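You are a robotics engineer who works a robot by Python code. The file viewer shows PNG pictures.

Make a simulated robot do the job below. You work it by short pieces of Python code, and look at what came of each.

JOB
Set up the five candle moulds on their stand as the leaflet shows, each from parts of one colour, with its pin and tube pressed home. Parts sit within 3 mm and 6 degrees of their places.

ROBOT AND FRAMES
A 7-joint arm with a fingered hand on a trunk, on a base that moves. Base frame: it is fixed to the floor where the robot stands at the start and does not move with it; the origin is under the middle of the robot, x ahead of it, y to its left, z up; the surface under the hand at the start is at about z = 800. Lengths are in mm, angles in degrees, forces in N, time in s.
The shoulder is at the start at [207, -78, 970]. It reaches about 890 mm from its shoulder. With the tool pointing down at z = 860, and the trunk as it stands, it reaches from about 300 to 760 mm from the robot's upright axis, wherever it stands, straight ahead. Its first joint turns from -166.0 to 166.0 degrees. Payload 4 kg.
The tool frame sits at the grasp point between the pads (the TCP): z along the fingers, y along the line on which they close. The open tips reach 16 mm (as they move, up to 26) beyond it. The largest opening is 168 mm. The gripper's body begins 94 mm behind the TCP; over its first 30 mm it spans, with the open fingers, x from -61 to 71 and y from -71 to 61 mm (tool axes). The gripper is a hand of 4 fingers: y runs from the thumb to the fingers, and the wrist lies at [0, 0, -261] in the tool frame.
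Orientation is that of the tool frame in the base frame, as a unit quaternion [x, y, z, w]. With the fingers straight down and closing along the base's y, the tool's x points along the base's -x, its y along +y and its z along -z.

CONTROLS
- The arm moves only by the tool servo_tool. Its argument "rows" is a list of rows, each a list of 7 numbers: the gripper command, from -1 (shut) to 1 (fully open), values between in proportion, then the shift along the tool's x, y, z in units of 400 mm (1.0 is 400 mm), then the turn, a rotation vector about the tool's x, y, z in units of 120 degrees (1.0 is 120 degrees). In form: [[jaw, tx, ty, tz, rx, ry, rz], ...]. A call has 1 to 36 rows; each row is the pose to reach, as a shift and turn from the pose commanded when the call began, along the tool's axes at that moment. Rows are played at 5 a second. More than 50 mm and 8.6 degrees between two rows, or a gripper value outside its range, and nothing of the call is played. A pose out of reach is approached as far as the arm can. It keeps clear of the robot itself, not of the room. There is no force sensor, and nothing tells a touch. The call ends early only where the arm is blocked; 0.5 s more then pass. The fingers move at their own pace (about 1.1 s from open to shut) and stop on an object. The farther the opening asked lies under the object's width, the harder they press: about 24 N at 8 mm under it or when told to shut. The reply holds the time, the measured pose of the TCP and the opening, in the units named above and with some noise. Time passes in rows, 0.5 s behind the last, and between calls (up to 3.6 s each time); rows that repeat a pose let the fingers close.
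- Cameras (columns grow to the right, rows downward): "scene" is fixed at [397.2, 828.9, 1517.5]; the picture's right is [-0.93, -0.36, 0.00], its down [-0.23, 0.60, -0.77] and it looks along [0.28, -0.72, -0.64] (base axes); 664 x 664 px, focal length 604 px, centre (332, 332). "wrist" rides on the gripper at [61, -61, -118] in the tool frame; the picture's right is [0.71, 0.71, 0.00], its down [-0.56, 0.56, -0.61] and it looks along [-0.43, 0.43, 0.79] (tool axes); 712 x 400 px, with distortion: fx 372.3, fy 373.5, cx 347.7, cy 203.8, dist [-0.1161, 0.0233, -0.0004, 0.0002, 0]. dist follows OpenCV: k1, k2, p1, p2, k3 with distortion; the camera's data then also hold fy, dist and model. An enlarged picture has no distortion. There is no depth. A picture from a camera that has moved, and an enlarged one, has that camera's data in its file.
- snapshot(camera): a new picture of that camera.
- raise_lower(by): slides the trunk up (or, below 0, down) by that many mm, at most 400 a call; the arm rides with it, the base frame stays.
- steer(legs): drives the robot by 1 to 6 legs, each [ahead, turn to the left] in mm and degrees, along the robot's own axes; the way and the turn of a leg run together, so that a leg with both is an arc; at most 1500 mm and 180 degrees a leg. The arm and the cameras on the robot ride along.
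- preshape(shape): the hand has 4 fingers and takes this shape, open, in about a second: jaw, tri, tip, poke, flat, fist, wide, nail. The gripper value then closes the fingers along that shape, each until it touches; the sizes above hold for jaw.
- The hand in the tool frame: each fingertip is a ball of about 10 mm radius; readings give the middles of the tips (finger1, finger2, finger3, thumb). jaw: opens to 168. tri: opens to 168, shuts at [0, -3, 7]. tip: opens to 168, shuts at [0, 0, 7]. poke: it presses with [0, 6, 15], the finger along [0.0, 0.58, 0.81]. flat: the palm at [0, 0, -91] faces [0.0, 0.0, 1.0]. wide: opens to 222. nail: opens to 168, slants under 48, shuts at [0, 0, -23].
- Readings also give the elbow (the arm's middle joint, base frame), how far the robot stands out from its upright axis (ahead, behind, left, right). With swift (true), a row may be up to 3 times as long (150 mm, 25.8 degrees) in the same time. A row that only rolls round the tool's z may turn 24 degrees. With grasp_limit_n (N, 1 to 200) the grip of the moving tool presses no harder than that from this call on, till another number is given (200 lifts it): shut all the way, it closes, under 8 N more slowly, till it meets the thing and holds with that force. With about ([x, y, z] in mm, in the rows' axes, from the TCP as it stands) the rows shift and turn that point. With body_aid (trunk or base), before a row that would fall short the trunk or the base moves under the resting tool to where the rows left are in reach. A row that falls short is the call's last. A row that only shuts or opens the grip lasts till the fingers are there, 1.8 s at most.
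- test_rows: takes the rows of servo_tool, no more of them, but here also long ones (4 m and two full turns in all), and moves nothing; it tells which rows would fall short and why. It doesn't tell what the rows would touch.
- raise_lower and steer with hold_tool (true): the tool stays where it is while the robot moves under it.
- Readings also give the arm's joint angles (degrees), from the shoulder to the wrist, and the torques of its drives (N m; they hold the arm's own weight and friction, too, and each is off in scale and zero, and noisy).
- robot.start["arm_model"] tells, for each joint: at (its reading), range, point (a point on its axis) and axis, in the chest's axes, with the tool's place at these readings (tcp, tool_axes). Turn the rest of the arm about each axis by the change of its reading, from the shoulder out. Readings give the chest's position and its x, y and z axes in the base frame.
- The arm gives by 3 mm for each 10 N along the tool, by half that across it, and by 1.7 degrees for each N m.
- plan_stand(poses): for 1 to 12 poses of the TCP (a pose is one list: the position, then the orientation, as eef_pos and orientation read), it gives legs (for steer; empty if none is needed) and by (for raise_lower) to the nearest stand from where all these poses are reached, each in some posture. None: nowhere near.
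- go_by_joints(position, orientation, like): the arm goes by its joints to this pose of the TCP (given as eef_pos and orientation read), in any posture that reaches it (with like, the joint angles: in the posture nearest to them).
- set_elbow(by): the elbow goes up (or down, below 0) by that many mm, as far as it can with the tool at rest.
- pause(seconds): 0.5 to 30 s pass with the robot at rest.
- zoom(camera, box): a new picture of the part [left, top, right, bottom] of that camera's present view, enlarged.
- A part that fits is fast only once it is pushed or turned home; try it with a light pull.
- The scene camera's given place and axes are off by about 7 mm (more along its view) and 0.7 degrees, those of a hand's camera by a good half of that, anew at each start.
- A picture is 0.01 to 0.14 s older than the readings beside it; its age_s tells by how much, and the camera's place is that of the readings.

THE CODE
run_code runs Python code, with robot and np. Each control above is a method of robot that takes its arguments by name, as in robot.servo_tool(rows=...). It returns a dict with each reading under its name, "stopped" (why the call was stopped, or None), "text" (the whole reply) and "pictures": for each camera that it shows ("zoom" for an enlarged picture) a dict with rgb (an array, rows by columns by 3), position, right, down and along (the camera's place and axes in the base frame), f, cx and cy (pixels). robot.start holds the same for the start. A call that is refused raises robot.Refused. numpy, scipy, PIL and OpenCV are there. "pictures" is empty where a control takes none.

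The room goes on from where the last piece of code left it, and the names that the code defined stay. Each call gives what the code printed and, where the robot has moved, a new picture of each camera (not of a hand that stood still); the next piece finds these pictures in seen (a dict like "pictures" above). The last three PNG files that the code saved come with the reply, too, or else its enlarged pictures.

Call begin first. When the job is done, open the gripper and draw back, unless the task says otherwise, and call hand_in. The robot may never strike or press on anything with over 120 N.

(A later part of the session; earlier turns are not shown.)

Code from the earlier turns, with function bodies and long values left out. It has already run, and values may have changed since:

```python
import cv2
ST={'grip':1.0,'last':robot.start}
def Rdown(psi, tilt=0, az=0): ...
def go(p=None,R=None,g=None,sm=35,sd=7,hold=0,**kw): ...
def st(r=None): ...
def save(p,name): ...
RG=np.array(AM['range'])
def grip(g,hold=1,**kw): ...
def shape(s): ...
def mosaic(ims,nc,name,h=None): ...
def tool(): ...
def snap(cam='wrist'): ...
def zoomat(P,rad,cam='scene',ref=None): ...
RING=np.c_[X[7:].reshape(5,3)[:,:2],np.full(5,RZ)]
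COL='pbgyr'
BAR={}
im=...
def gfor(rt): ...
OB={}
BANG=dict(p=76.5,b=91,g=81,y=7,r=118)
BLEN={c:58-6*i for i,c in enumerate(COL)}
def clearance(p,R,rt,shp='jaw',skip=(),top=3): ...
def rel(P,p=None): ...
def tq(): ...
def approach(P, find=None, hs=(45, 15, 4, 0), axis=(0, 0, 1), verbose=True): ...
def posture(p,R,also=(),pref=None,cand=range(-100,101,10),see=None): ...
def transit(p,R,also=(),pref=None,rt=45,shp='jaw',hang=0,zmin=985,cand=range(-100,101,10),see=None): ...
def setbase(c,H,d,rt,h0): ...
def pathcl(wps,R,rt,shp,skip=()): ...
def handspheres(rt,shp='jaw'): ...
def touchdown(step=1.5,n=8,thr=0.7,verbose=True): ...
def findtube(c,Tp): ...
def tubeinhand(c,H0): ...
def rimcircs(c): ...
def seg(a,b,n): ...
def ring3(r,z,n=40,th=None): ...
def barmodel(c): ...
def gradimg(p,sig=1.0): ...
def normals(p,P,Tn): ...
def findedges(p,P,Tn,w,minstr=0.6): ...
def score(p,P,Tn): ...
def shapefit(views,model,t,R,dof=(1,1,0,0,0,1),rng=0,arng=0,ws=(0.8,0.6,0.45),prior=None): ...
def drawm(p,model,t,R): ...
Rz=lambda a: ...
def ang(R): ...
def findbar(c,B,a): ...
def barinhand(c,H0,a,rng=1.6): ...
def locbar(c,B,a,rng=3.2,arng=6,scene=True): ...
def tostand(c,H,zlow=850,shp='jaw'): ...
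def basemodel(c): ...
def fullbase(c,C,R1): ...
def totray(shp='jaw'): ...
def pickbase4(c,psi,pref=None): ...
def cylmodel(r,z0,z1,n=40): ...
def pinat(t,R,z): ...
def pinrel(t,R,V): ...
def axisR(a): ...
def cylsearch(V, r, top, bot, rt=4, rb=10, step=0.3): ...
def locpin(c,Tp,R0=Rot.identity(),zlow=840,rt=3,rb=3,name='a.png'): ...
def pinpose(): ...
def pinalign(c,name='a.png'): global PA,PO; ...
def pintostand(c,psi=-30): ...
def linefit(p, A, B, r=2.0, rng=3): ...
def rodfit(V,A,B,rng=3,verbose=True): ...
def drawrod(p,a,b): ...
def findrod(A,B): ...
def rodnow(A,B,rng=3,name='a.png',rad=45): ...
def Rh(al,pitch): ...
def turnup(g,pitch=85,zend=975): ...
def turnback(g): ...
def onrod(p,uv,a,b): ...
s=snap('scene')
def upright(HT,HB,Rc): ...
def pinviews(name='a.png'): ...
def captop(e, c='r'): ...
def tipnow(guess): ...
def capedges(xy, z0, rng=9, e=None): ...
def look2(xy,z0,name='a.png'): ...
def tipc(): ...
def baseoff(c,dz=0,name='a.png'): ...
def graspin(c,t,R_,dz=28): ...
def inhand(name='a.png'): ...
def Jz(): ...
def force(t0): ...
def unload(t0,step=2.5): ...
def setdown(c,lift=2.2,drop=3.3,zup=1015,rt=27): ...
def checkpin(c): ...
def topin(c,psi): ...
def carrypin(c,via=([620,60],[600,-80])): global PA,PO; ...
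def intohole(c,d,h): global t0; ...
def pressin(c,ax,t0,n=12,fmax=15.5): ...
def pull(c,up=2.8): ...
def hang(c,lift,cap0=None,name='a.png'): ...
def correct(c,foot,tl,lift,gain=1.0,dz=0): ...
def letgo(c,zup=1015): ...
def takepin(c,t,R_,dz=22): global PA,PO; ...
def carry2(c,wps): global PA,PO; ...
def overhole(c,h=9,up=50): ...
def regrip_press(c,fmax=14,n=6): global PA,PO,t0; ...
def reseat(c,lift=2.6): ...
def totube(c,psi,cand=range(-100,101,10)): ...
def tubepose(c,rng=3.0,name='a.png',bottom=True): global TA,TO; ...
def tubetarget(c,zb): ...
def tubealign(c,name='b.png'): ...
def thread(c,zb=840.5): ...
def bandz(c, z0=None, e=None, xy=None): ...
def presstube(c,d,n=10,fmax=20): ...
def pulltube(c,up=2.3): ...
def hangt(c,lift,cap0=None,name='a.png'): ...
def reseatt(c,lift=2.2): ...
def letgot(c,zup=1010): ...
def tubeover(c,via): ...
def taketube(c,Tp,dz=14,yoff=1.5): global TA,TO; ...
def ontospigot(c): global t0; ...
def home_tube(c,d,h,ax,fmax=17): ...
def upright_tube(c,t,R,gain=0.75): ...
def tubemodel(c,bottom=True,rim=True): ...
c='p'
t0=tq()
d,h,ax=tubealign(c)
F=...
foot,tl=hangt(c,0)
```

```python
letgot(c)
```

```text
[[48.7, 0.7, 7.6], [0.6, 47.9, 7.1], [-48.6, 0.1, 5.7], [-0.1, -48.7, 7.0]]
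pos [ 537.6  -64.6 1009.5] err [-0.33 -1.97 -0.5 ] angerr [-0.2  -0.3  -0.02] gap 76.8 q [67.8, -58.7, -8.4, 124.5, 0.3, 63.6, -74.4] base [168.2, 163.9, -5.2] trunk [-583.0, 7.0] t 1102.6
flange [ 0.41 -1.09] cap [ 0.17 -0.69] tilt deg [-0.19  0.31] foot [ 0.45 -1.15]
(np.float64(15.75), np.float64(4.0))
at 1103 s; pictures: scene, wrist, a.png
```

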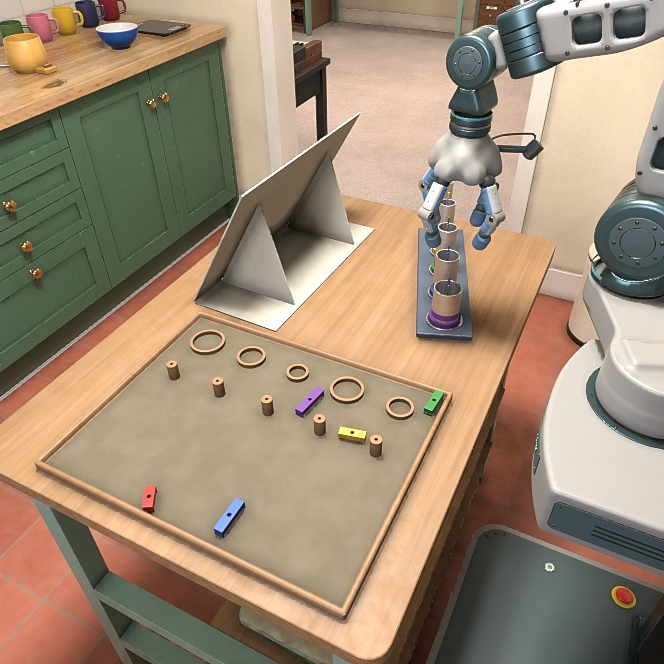

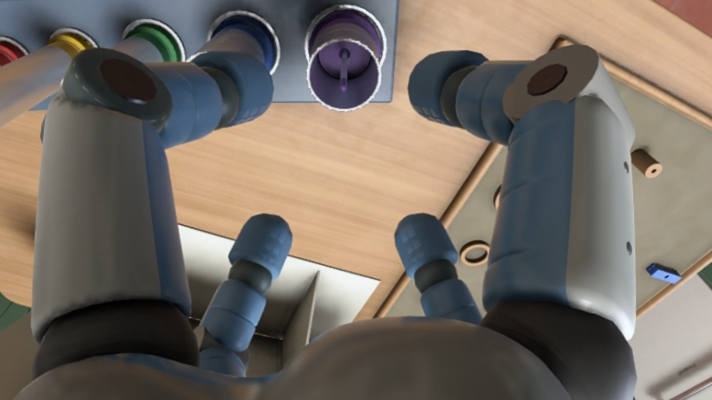

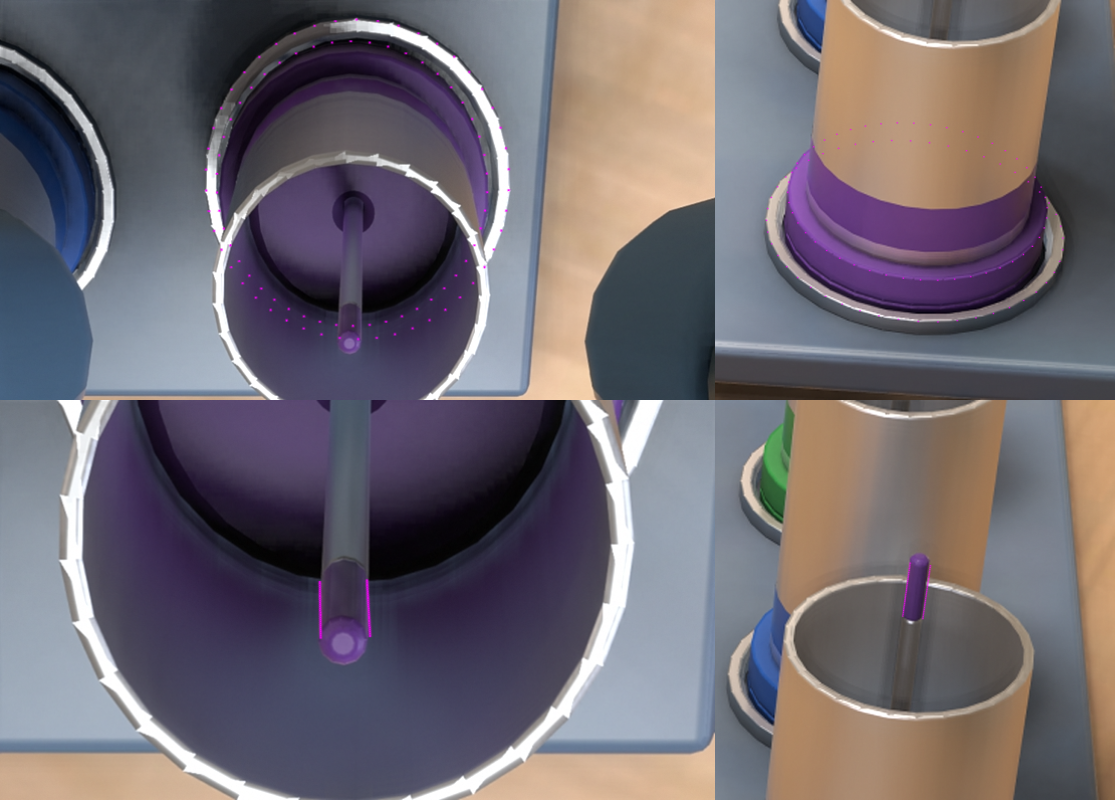

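View /workdir/runs/start0/leaf.png

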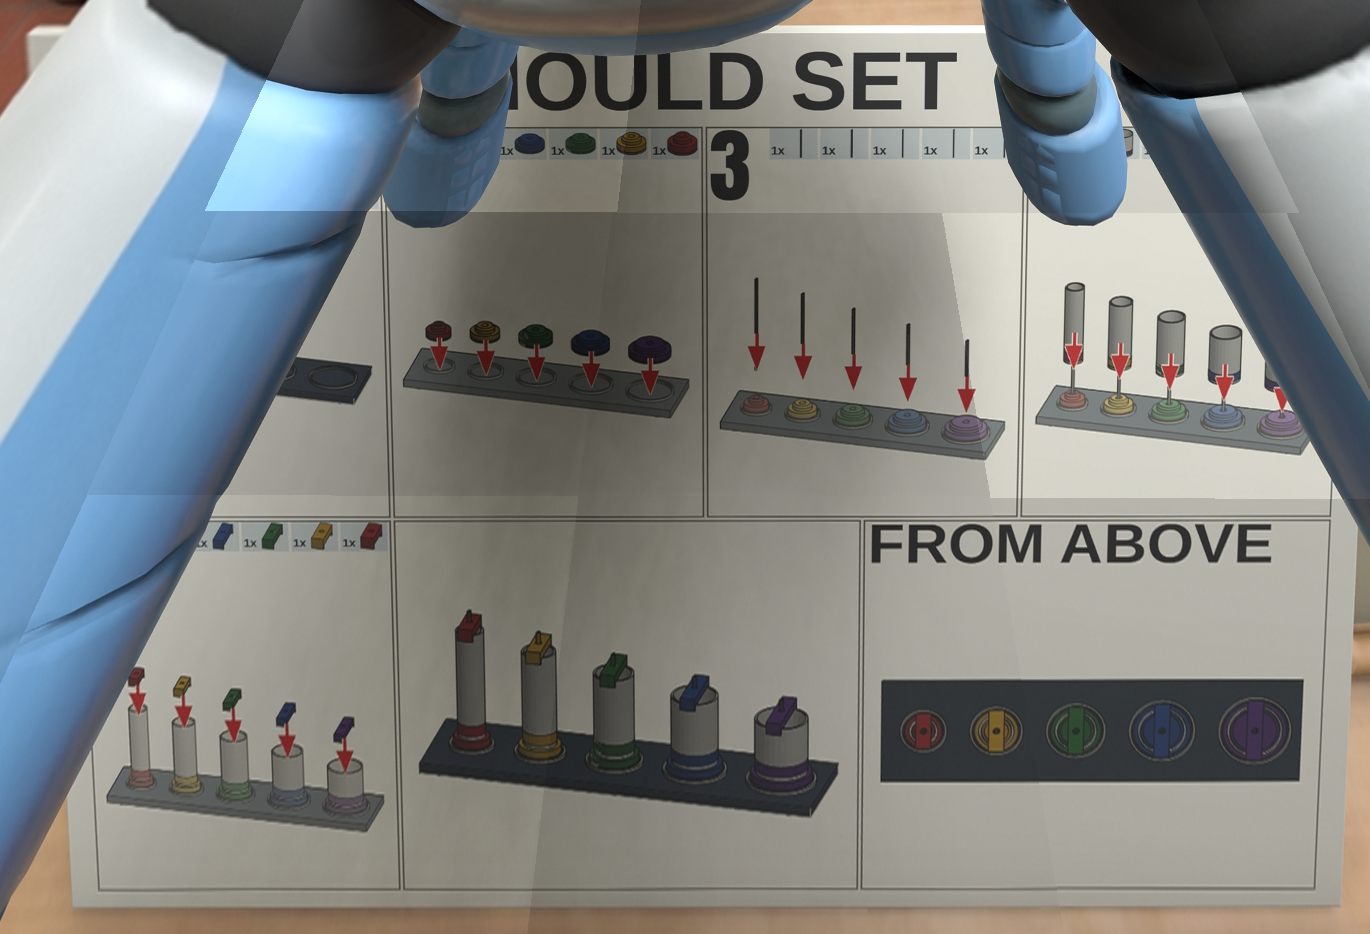

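View /workdir/runs/start0/leaf_r.png

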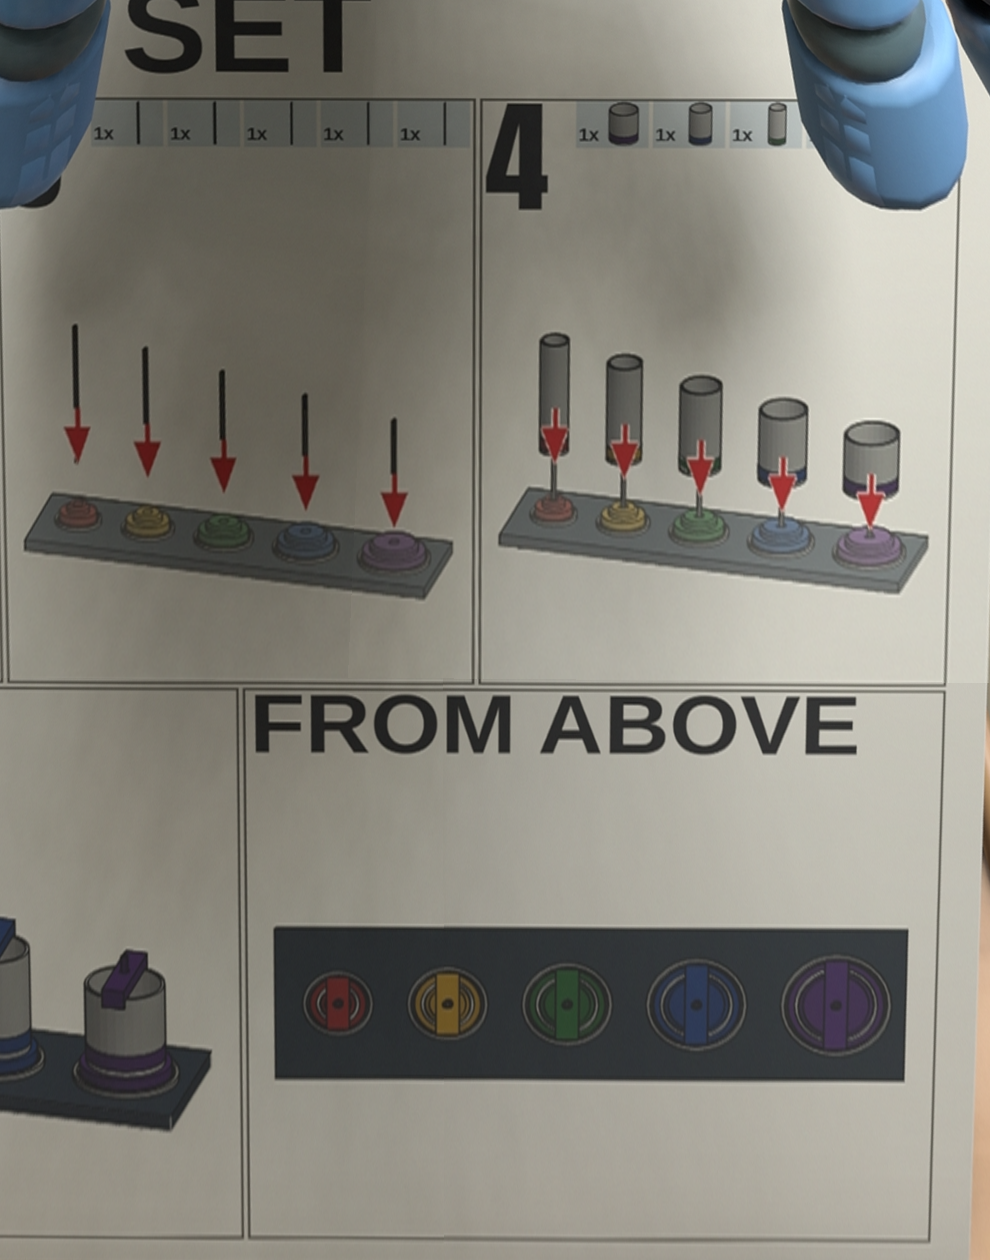

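```python
import inspect
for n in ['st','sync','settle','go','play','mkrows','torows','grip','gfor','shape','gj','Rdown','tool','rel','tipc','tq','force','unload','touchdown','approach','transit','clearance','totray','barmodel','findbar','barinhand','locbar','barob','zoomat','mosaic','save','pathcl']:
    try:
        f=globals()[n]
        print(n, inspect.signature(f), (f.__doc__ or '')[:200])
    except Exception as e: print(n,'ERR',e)
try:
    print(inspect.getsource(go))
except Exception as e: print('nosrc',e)
print(st())
print(OB.keys() if hasattr(OB,'keys') else type(OB))
```

```text
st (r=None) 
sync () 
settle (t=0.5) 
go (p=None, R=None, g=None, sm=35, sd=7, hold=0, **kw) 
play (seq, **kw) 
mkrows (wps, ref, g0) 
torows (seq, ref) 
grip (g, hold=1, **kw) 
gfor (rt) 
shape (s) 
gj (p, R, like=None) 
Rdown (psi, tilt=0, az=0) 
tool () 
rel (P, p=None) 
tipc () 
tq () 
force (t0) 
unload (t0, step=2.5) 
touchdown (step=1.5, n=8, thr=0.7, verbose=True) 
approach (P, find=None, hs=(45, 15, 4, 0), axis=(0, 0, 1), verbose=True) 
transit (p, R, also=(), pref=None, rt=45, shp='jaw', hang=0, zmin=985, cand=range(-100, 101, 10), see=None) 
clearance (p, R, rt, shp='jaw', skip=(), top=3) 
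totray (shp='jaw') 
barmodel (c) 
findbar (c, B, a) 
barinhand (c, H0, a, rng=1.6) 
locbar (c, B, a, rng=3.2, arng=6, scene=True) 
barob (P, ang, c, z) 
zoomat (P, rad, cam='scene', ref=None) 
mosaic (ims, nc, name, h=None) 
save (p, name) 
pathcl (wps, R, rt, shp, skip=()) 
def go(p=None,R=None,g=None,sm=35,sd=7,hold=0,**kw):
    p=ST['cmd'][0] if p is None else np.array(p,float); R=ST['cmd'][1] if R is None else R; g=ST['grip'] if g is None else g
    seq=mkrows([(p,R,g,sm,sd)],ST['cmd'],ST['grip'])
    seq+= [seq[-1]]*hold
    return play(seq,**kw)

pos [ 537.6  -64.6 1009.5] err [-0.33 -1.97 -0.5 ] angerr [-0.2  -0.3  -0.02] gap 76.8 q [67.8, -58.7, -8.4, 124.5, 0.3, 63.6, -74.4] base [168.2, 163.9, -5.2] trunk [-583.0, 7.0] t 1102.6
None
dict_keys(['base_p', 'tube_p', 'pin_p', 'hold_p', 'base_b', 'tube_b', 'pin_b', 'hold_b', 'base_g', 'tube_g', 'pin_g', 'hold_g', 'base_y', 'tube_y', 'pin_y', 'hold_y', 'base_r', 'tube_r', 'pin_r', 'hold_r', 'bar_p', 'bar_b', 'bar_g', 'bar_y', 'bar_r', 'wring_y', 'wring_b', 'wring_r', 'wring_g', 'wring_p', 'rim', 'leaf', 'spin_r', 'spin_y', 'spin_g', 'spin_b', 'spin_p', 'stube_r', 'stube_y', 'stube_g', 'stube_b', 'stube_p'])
at 1103 s; pictures: none, as the robot has not moved
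```

View /workdir/runs/start0/leaf.png

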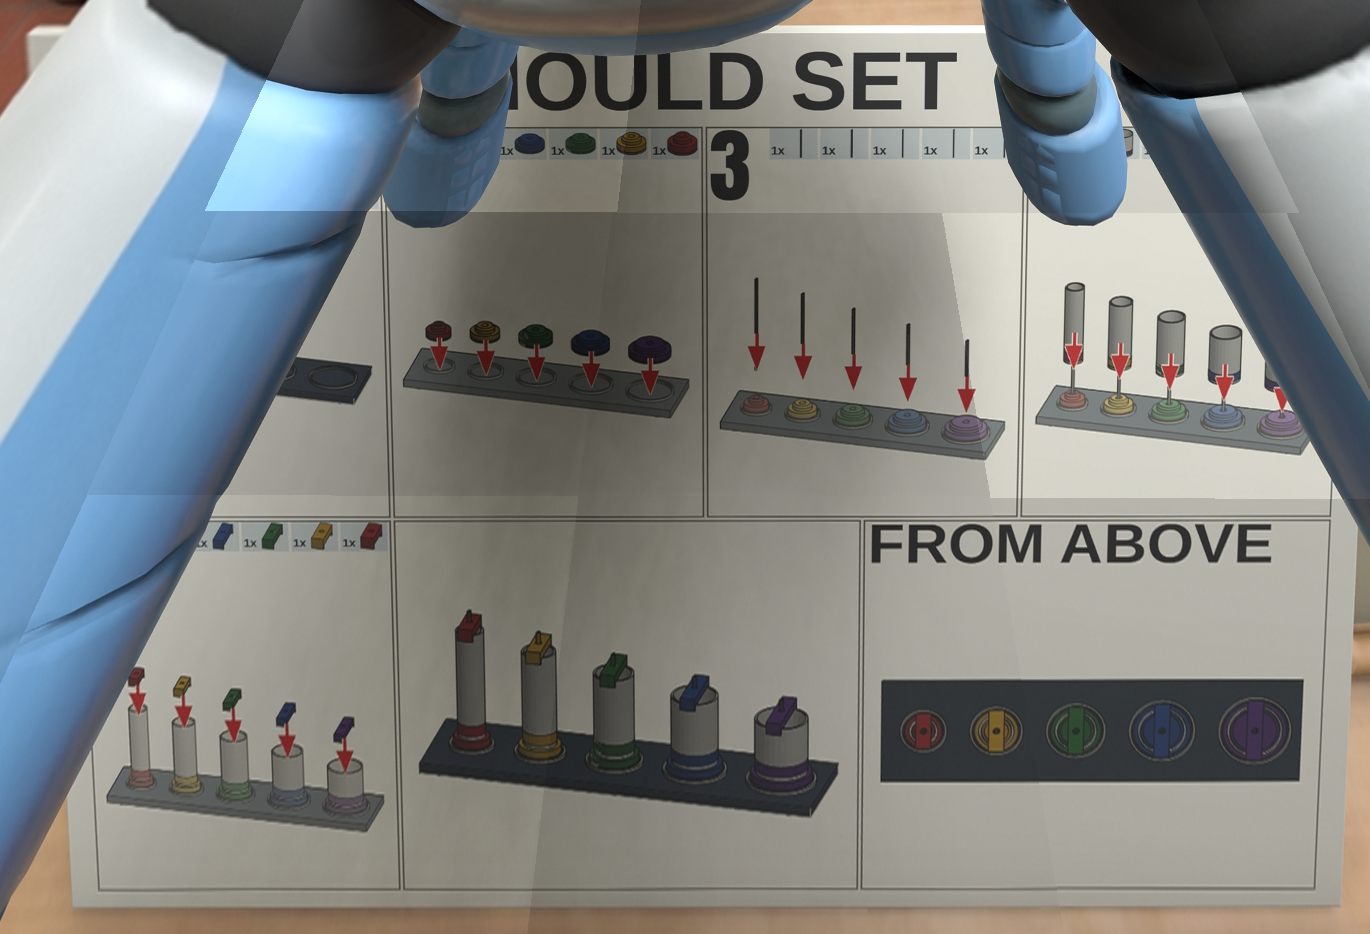

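```python
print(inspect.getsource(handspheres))
print({k:(len(v), np.round(np.array(v)[0],1) if len(v) else None) for k,v in OB.items()})
import matplotlib
print(BAR,BANG,BLEN)
im=np.full((800,1300,3),255,np.uint8)
def px(x,y): return (int((x-420)*2.2),int(800-(y-100)*1.9*0-(y-110)*2.0))
for k,v in OB.items():
    for a in np.array(v).reshape(-1,4):
        if a[1]>80: cv2.circle(im,(int((a[0]-420)*2),int(800-(a[1]-110)*2)),max(1,int(a[2]*2)),(0,0,0) if not k.startswith('bar') else (255,0,0),1)
save(im,'a.png')
s=snap('scene'); save(s,'b.png')
```

```text
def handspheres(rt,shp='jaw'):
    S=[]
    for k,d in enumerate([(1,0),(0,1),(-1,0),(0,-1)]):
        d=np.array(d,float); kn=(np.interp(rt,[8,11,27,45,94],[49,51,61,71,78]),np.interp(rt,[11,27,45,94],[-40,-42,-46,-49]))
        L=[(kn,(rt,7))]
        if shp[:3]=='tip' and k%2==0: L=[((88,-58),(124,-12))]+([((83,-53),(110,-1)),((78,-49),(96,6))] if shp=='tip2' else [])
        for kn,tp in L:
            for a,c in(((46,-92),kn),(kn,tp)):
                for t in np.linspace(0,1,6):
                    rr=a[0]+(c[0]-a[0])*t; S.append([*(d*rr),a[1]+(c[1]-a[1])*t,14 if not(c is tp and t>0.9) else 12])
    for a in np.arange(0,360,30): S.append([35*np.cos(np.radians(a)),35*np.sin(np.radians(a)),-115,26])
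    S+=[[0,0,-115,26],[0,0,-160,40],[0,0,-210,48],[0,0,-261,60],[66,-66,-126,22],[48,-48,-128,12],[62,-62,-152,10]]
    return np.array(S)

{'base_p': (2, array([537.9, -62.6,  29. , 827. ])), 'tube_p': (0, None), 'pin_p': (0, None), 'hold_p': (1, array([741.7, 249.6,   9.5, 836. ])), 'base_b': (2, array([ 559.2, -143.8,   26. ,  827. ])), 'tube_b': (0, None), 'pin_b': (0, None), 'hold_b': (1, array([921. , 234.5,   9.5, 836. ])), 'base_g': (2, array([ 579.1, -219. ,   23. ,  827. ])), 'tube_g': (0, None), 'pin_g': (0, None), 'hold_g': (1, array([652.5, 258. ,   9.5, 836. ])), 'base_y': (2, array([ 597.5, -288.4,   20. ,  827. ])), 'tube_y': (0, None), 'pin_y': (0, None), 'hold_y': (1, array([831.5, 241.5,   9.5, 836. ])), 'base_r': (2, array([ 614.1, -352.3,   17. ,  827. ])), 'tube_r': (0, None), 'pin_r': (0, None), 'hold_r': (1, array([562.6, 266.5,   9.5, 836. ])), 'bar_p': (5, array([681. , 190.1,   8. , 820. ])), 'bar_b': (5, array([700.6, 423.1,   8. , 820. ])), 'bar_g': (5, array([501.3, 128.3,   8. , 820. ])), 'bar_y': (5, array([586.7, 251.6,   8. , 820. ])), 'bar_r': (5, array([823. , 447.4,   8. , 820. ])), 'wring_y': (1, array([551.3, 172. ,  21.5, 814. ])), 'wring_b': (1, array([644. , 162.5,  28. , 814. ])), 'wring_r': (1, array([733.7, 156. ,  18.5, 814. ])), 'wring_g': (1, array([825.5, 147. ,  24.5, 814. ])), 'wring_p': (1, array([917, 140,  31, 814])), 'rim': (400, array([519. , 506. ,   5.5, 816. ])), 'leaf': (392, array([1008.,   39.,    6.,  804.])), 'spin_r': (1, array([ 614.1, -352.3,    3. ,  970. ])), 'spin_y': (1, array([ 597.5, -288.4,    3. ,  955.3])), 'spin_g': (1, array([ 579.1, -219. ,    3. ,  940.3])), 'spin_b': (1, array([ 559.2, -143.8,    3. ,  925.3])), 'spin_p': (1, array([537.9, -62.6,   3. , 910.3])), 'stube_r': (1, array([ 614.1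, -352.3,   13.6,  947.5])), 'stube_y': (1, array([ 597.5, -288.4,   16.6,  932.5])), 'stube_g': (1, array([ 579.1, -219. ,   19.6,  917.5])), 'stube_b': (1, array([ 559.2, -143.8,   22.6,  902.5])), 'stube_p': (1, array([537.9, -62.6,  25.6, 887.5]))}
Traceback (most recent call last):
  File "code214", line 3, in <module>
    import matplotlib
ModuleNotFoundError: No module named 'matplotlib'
at 1103 s; pictures: none, as the robot has not moved
```

```python
print(BAR,BANG,BLEN)
im=np.full((850,1200,3),255,np.uint8)
for k,v in OB.items():
    for a in np.array(v).reshape(-1,4):
        if a[1]>80: cv2.circle(im,(int((a[0]-450)*2),int(850-(a[1]-90)*2)),max(1,int(a[2]*2)),(0,0,0) if not k.startswith('bar') else (255,0,0),1)
save(im,'a.png')
s=snap('scene'); save(s,'b.png')
save(zoomat([730,300,810],300),'c.png')
```

```text
{'p': array([686.4 , 212.47, 819.98]), 'b': array([702.38, 443.04, 820.  ]), 'g': array([504.01, 145.11, 820.34]), 'y': array([600.61, 253.3 , 819.49]), 'r': array([817.81, 457.1 , 819.58])} {'p': np.float64(76.41295708547145), 'b': np.float64(84.86150429572449), 'g': np.float64(80.63542275346619), 'y': np.float64(6.715596098122429), 'r': np.float64(117.57178841250472)} {'p': 58, 'b': 52, 'g': 46, 'y': 40, 'r': 34}
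at 1103 s; pictures: a.png, b.png, c.png
```

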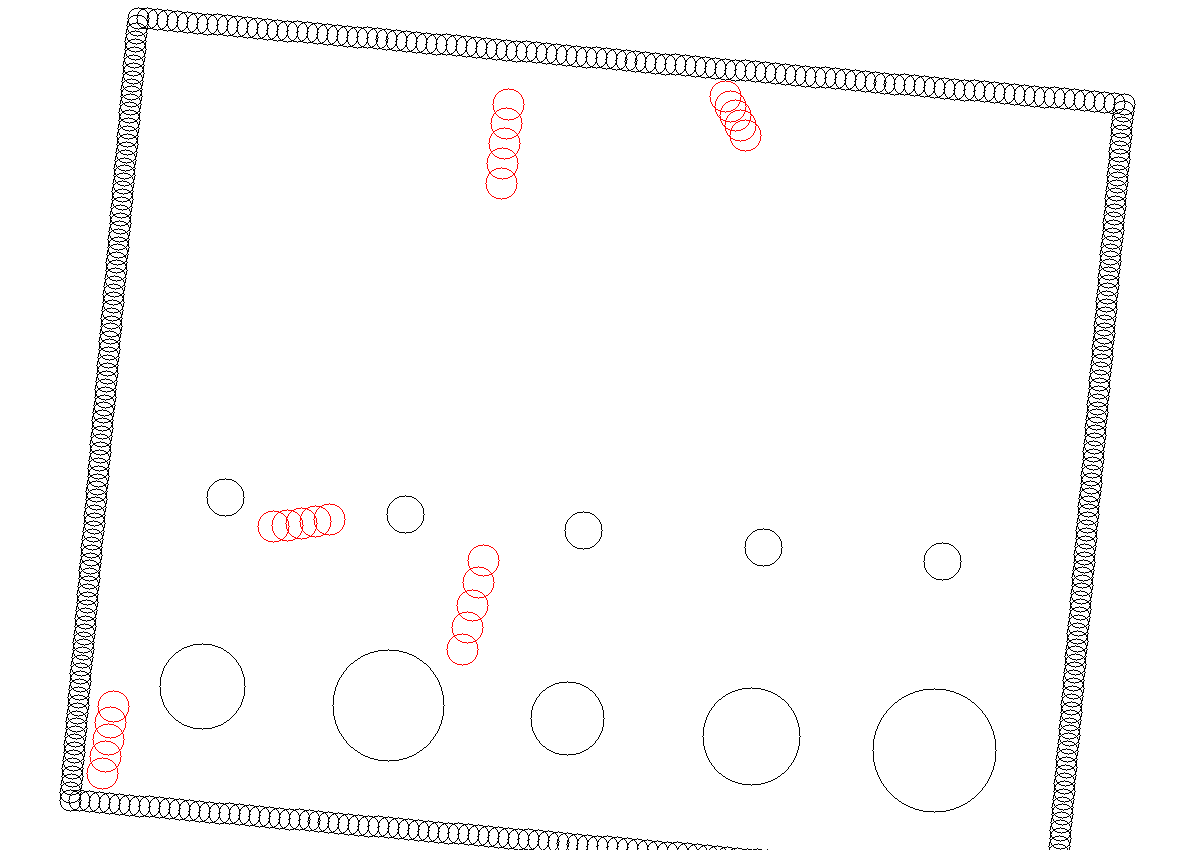

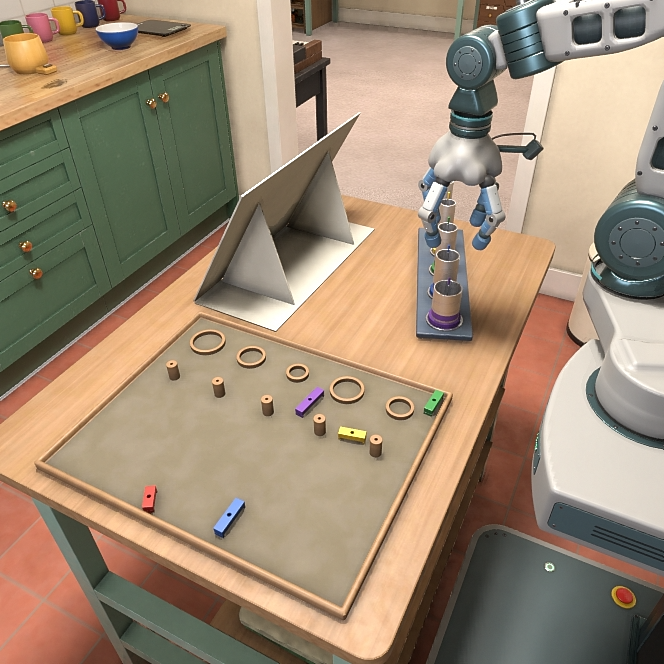

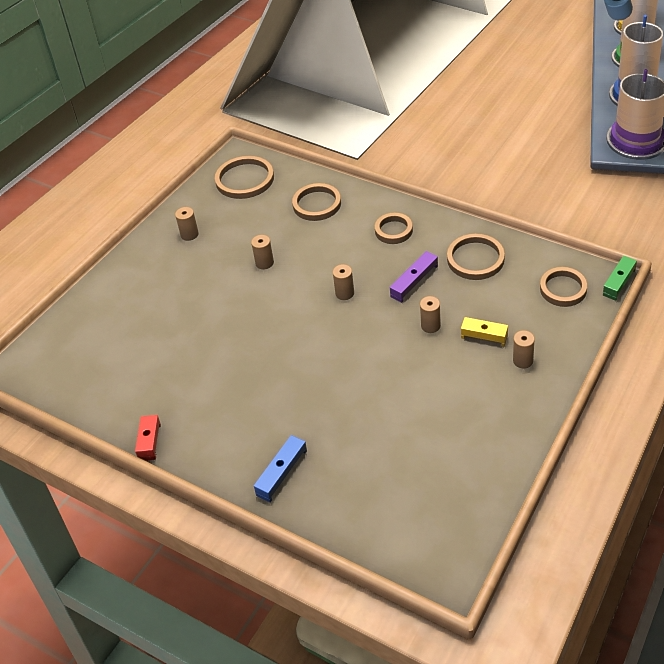

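```python
print(RG)
for i,c in enumerate(COL):
    zt=827.3+60+15*i
    for rt in (15,20):
        print(c,rt,clearance([*RING[i][:2],zt+17],Rdown(14.75),rt,'tip2',skip=('spin_'+c,'stube_'+c),top=2))
for psi in (14.75,-165.25):
    for i in (0,2,4):
        sc,qs=posture([*RING[i][:2],1010],Rdown(psi),also=[([*RING[i][:2],827.3+60+15*i+17],Rdown(psi))],see=[*RING[i][:2],900+15*i]); print(psi,i,round(sc),[q.round() for q in qs])
totray(); st()
```

```text
[[-164.  164.]
 [-135.  135.]
 [ -84.  118.]
 [   2.  147.]
 [ -84.   84.]
 [-115.  115.]
 [-172.  172.]]
p 15 [(18.9, 'stube_b'), (19.6, 'spin_b')]
p 20 [(16.1, 'stube_b'), (17.5, 'spin_b')]
b 15 [(14.9, 'spin_g'), (16.8, 'stube_g')]
b 20 [(13.1, 'spin_g'), (13.4, 'stube_g')]
g 15 [(10.8, 'spin_y'), (14.4, 'stube_y')]
g 20 [(8.1, 'spin_y'), (10.9, 'stube_y')]
y 15 [(6.0, 'spin_r'), (11.9, 'stube_r')]
y 20 [(3.4, 'spin_r'), (8.6, 'stube_r')]
r 15 [(24.7, 'spin_y'), (29.4, 'stube_y')]
r 20 [(21.4, 'spin_y'), (26.4, 'stube_y')]
14.75 0 10 [array([  90.,  -85.,    5.,  110.,   -0.,   65., -115.]), array([  90.,  -85.,   16.,  119.,   -0.,   45., -115.])]
14.75 2 2 [array([  50.,  -12.,   10.,  104.,    0.,   67., -148.]), array([  50.,  -12.,   16.,  111.,    0.,   52., -148.])]
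14.75 4 2 [array([  50.,   -3.,   38.,   61.,    0.,   81., -157.]), array([  50.,   -3.,   40.,   68.,    0.,   72., -157.])]
-165.25 0 10 [array([ 90., -85.,   5., 110.,  -0.,  65.,  65.]), array([ 90., -85.,  16., 119.,  -0.,  45.,  65.])]
-165.25 2 2 [array([ 50., -12.,  10., 104.,   0.,  67.,  32.]), array([ 50., -12.,  16., 111.,   0.,  52.,  32.])]
-165.25 4 2 [array([50., -3., 38., 61.,  0., 81., 23.]), array([50., -3., 40., 68.,  0., 72., 23.])]
posture [array([ 50., -62.,  -8., 118.,  -0.,  70., -43.])] 5 path [ 537.24  -63.5  1030.56    0.  ] [ 600.     60.   1040.      0.36] (101.9, 'spin_b') None
pos [ 599.9   61.2 1039.2] err [-0.1  1.2 -0.8] angerr [-0.22  0.08  0.23] gap 76.7 q [51.6, -64.3, -6.8, 116.5, 0.6, 70.3, -43.2] base [168.2, 163.9, -5.2] trunk [-583.0, 7.0] t 1104.4
at 1104 s; pictures: scene, wrist
```

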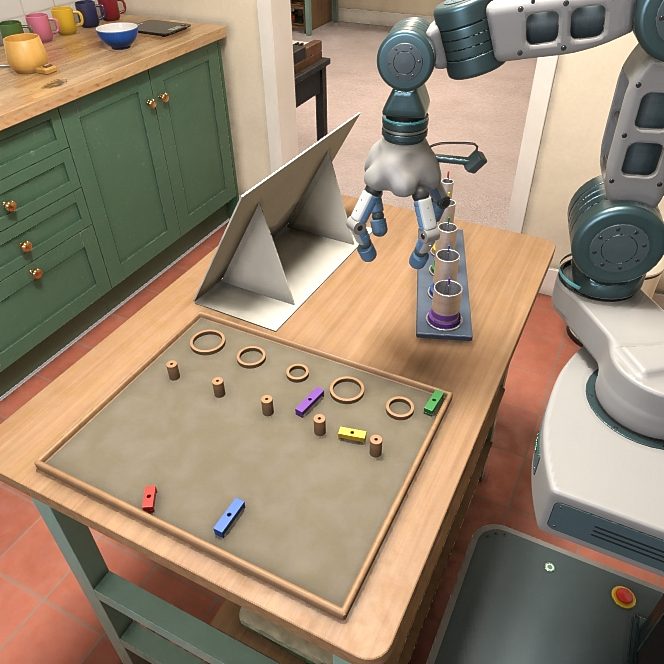

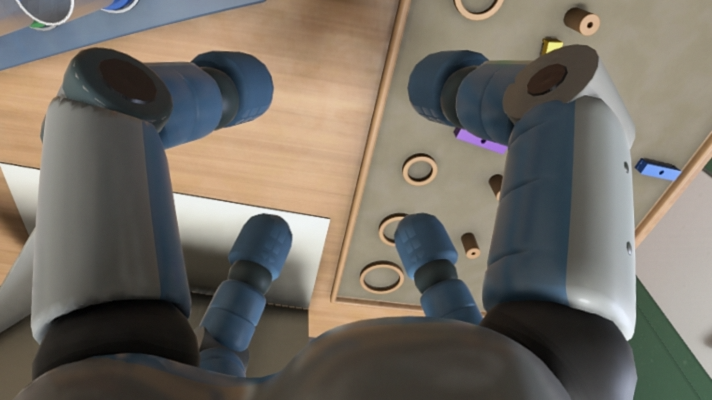

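```python
shape('tip'); grip(gfor(24),hold=2)
B=BAR['r']; psi=BANG['r']-180
transit([B[0],B[1],930],Rdown(psi),also=[([B[0],B[1],825],Rdown(psi))],rt=24,shp='tip',zmin=900,pref=20); 
go([B[0]+3,B[1]-7,880],hold=1); st()
t,a=locbar('r',B,BANG['r'])
```

```text
posture [array([-30.,  -2.,  46.,  64.,  -0.,  70.,  -1.]), array([-30.,  -2.,  56.,  68.,  -0.,  56.,  -1.])] 4 path [600.66  60.39 930.     0.  ] [ 819.83  457.1  1040.34    0.15] (41.4, 'leaf') None
pos [822.3 449.4 881.6] err [ 1.49 -0.7   1.6 ] angerr [0.16 0.04 0.01] gap 28.5 q [-28.1, -3.4, 49.8, 67.3, -0.2, 62.8, -1.0] base [168.2, 163.9, -5.2] trunk [-583.0, 7.0] t 1112.1
r [818.1  456.77 819.58] 117.39565480728925 0.05786636253048599
at 1112 s; pictures: scene, wrist, a.png
```

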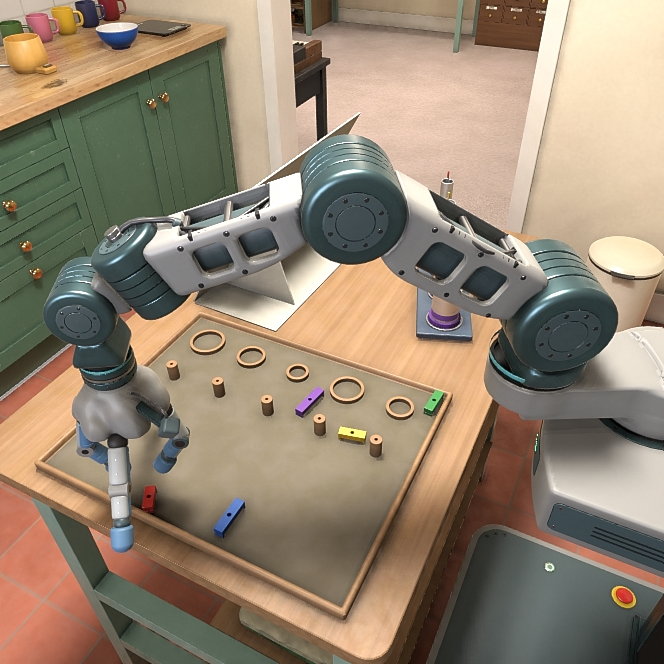

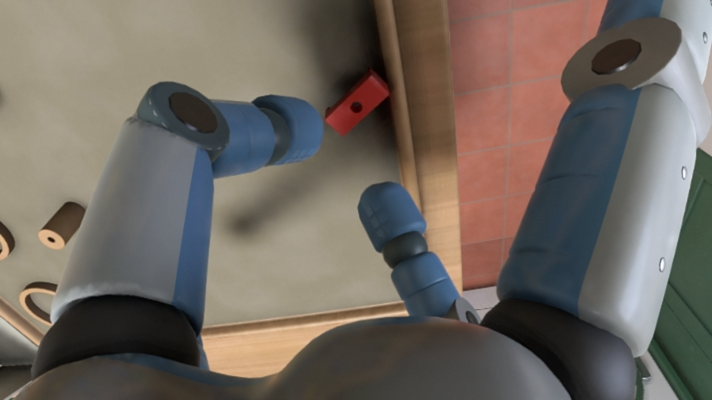

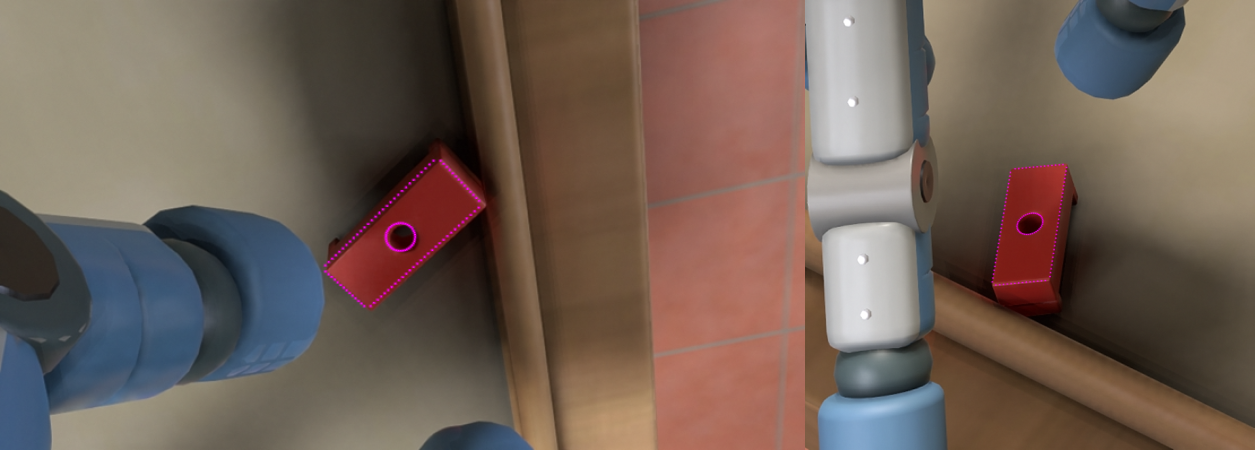

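```python
BAR['r']=t;BANG['r']=a; psi=a-180; u=np.array([np.cos(np.radians(psi)),np.sin(np.radians(psi)),0])
P=t+u*9; P[2]=826
print(clearance(P,Rdown(psi),23,'tip',skip=('bar_r',)))
go(P+[0,0,45],Rdown(psi),hold=1)
b=approach(P+[0,0,2],findbar('r',t,a),hs=(30,14,5,0)); st(); print(ST['last']['fingertips'])
mosaic([ST['pic'],zoomat(t,50)],2,'a.png',h=450)
```

```text
[(1.3, 'rim'), (63.4, 'bar_b'), (86.8, 'hold_y')]
   angle 117.4 0.07
 h 30 err [-0.44 -1.    1.27] seen [0.86 0.3  0.  ] tq [-17.91  -4.58   0.06   0.04]
   angle 117.2 0.07
 h 14 err [-0.05  1.19 -0.32] seen [0.95 0.27 0.  ] tq [-18.21  -4.15   0.07  -0.02]
   angle 117.7 0.05
 h 5 err [ 0.59  0.1  -0.27] seen [0.57 0.29 0.  ] tq [-18.3   -4.22   0.01   0.02]
   angle 117.6 0.06
 h 0 err [-0.18  0.84 -0.47] seen [0.22 0.33 0.  ] tq [-18.4   -4.26   0.04  -0.05]
pos [823.1 448.4 826.5] err [ 0.69 -0.58 -0.56] angerr [0.16 0.04 0.19] gap 28.5 q [-28.0, -3.6, 56.0, 67.3, -0.1, 56.7, -1.0] base [168.2, 163.9, -5.2] trunk [-583.0, 7.0] t 1116.0
[[124.6, -0.1, -13.1], [0.2, 23.3, 6.5], [-123.7, 0.7, -12.4], [-0.2, -23.7, 6.8]]
at 1116 s; pictures: scene, wrist, a.png
```

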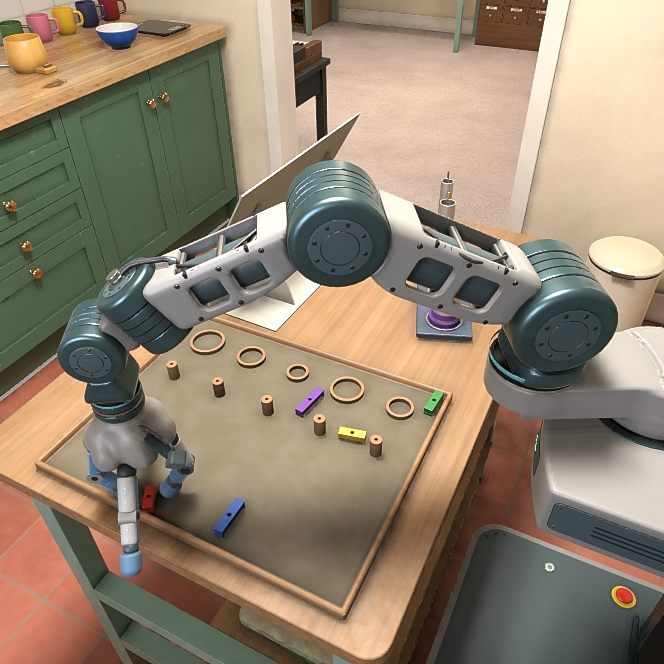

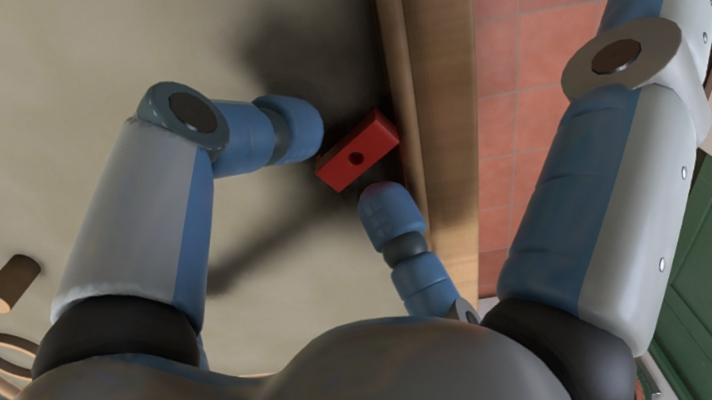

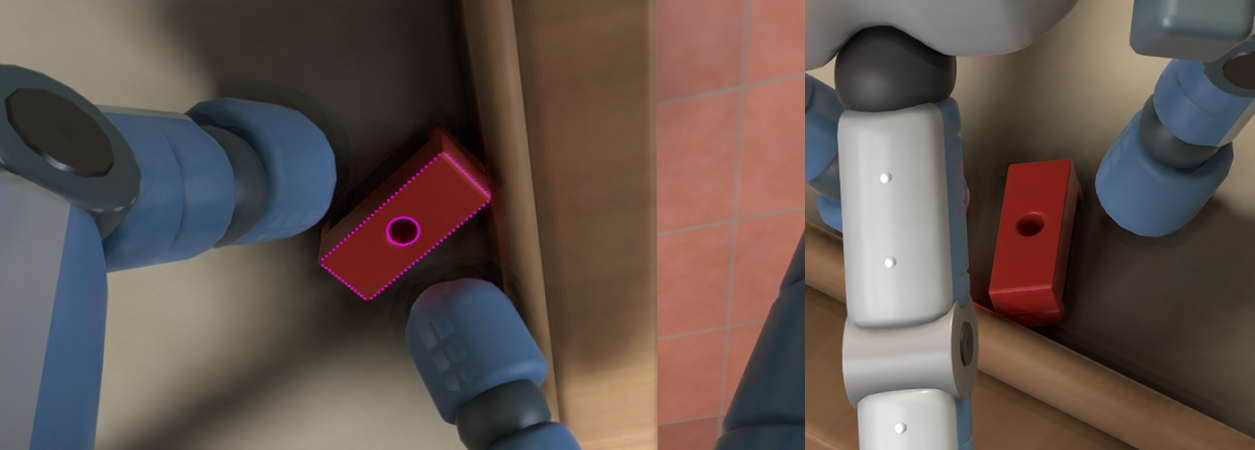

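```python
t0=tq(); go(ST['cmd'][0]-[0,0,2.5],hold=1); print(tool()[0],force(t0))
grip(-1,hold=2,grasp_limit_n=8); st(); print(ST['last']['fingertips'],force(t0))
H0=rel(t); print(barinhand('r',H0,a,rng=2.4)); p1=ST['pic']
go(ST['cmd'][0]+u*4+[0,0,6],sm=4,hold=1); print(barinhand('r',H0,a,rng=2.4))
mosaic([p1,ST['pic'],zoomat(t,50)],3,'a.png',h=400)
```

```text
[822.7  449.35 825.02] 0.45778342072910844
pos [822.3 451.1 824.5] err [-0.11  2.12 -0.06] angerr [0.16 0.04 0.19] gap 10.3 q [-27.9, -3.5, 56.3, 67.3, -0.1, 56.3, -1.0] base [168.3, 163.9, -5.2] trunk [-583.0, 7.0] t 1118.3
[[111.9, -0.1, -4.0], [0.1, 13.6, 5.7], [-113.6, 0.6, -3.3], [0.4, -14.5, 5.6]] 0.2727774374349498
(array([ 9.16, -0.16,  3.5 ]), array([0.02, 0.03, 1.  ]), np.float64(117.5), 0.02)
(array([ 9.12, -0.05,  3.67]), array([0.02, 0.03, 1.  ]), np.float64(117.7), 0.03)
at 1119 s; pictures: scene, wrist, a.png
```

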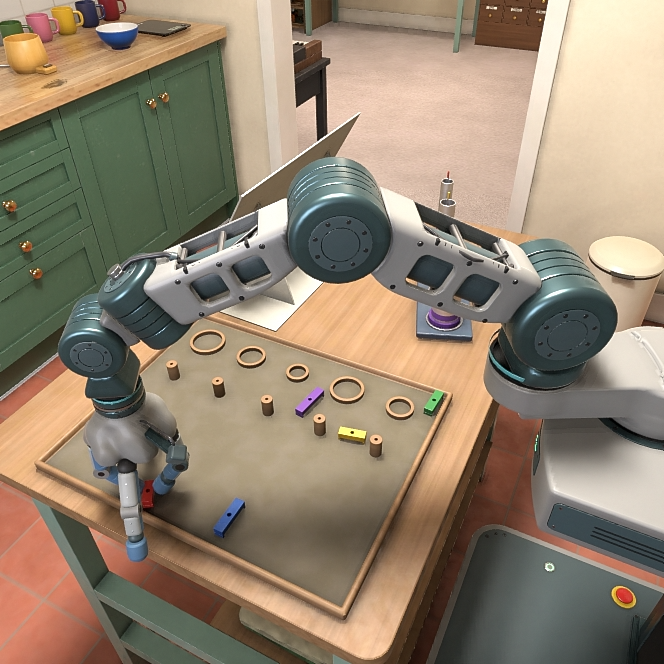

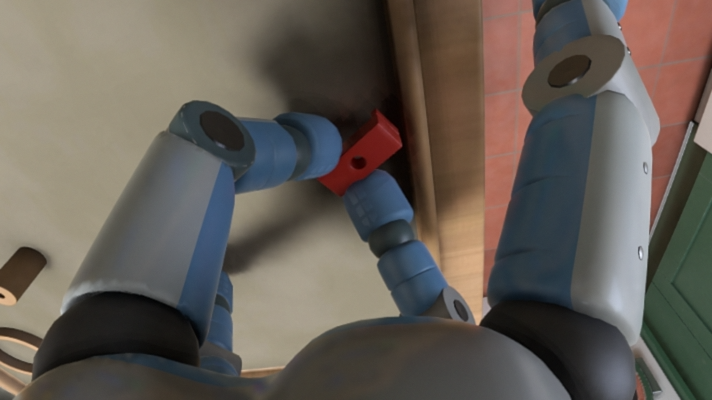

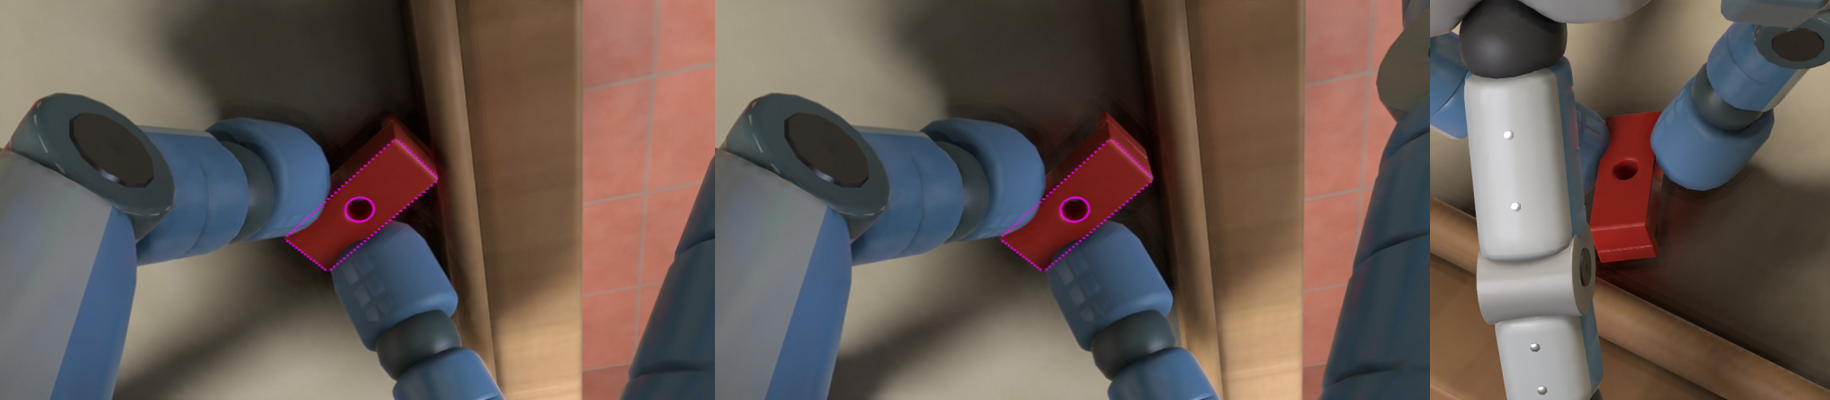

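```python
def bih(c,H0,rng=1.6,show=True):
    t,R=tool(); C=t+R.apply(H0); z=zoomat(C,BLEN[c]/2+12,'wrist'); M=barmodel(c); tt,Rt=z['tool']
    a=np.degrees(np.arctan2(*Rt.apply([1,0,0])[1::-1]))
    t1,R1,e=shapefit([z],M,tt+Rt.apply(H0),Rz(a),dof=(1,1,0,0,0,1),rng=rng,arng=3); t1,R1,e=shapefit([z],M,t1,R1,dof=(1,1,1,1,1,1))
    ST['pic']=drawm(z,M,t1,R1); H=rel(t1,z); ux=Rt.inv().apply(R1.apply([1,0,0])); n=Rt.inv().apply(R1.apply([0,0,1]))
    if show: print('  in hand',H,'pitch',round(np.degrees(np.arcsin(ux[2])),1),'roll',round(np.degrees(np.arcsin(n[1])),1),'yaw',round(np.degrees(np.arcsin(ux[1])),1),'e',round(e,2),'t',ST['last']['time'])
    return H
H=bih('r',[9.1,-0.1,3.6]); OB['bar_r']=[]
go(ST['cmd'][0]*[1,1,0]+[0,0,900],sm=15); H=bih('r',H)
transit([690,300,940],Rdown(-120),rt=15,shp='tip2',zmin=880,pref=20); H=bih('r',H); st(); save(ST['pic'],'a.png')
```

```text
in hand [ 9.25 -0.21  3.33] pitch 0.3 roll 2.6 yaw -0.3 e 0.06 t 1119.2
  in hand [7.63 1.42 6.99] pitch 1.8 roll -2.2 yaw -1.1 e 0.08 t 1120.6
posture [array([  0., -32.,  12., 116.,  -0.,  52.,  57.])] 4 path [690.   300.   902.19   0.  ] [823.36 446.16 940.08   0.22] (69.6, 'rim') None
  in hand [8.91 0.38 4.54] pitch 1.7 roll 2.2 yaw 0.4 e 0.04 t 1122.4
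pos [689.3 301.1 939.7] err [-0.7  1.1 -0.3] angerr [-0.03 -0.41 -0.16] gap 10.3 q [-1.6, -29.8, 10.9, 117.4, 0.1, 51.4, 56.4] base [168.2, 163.9, -5.2] trunk [-583.0, 7.0] t 1122.4
at 1122 s; pictures: scene, wrist, a.png
```

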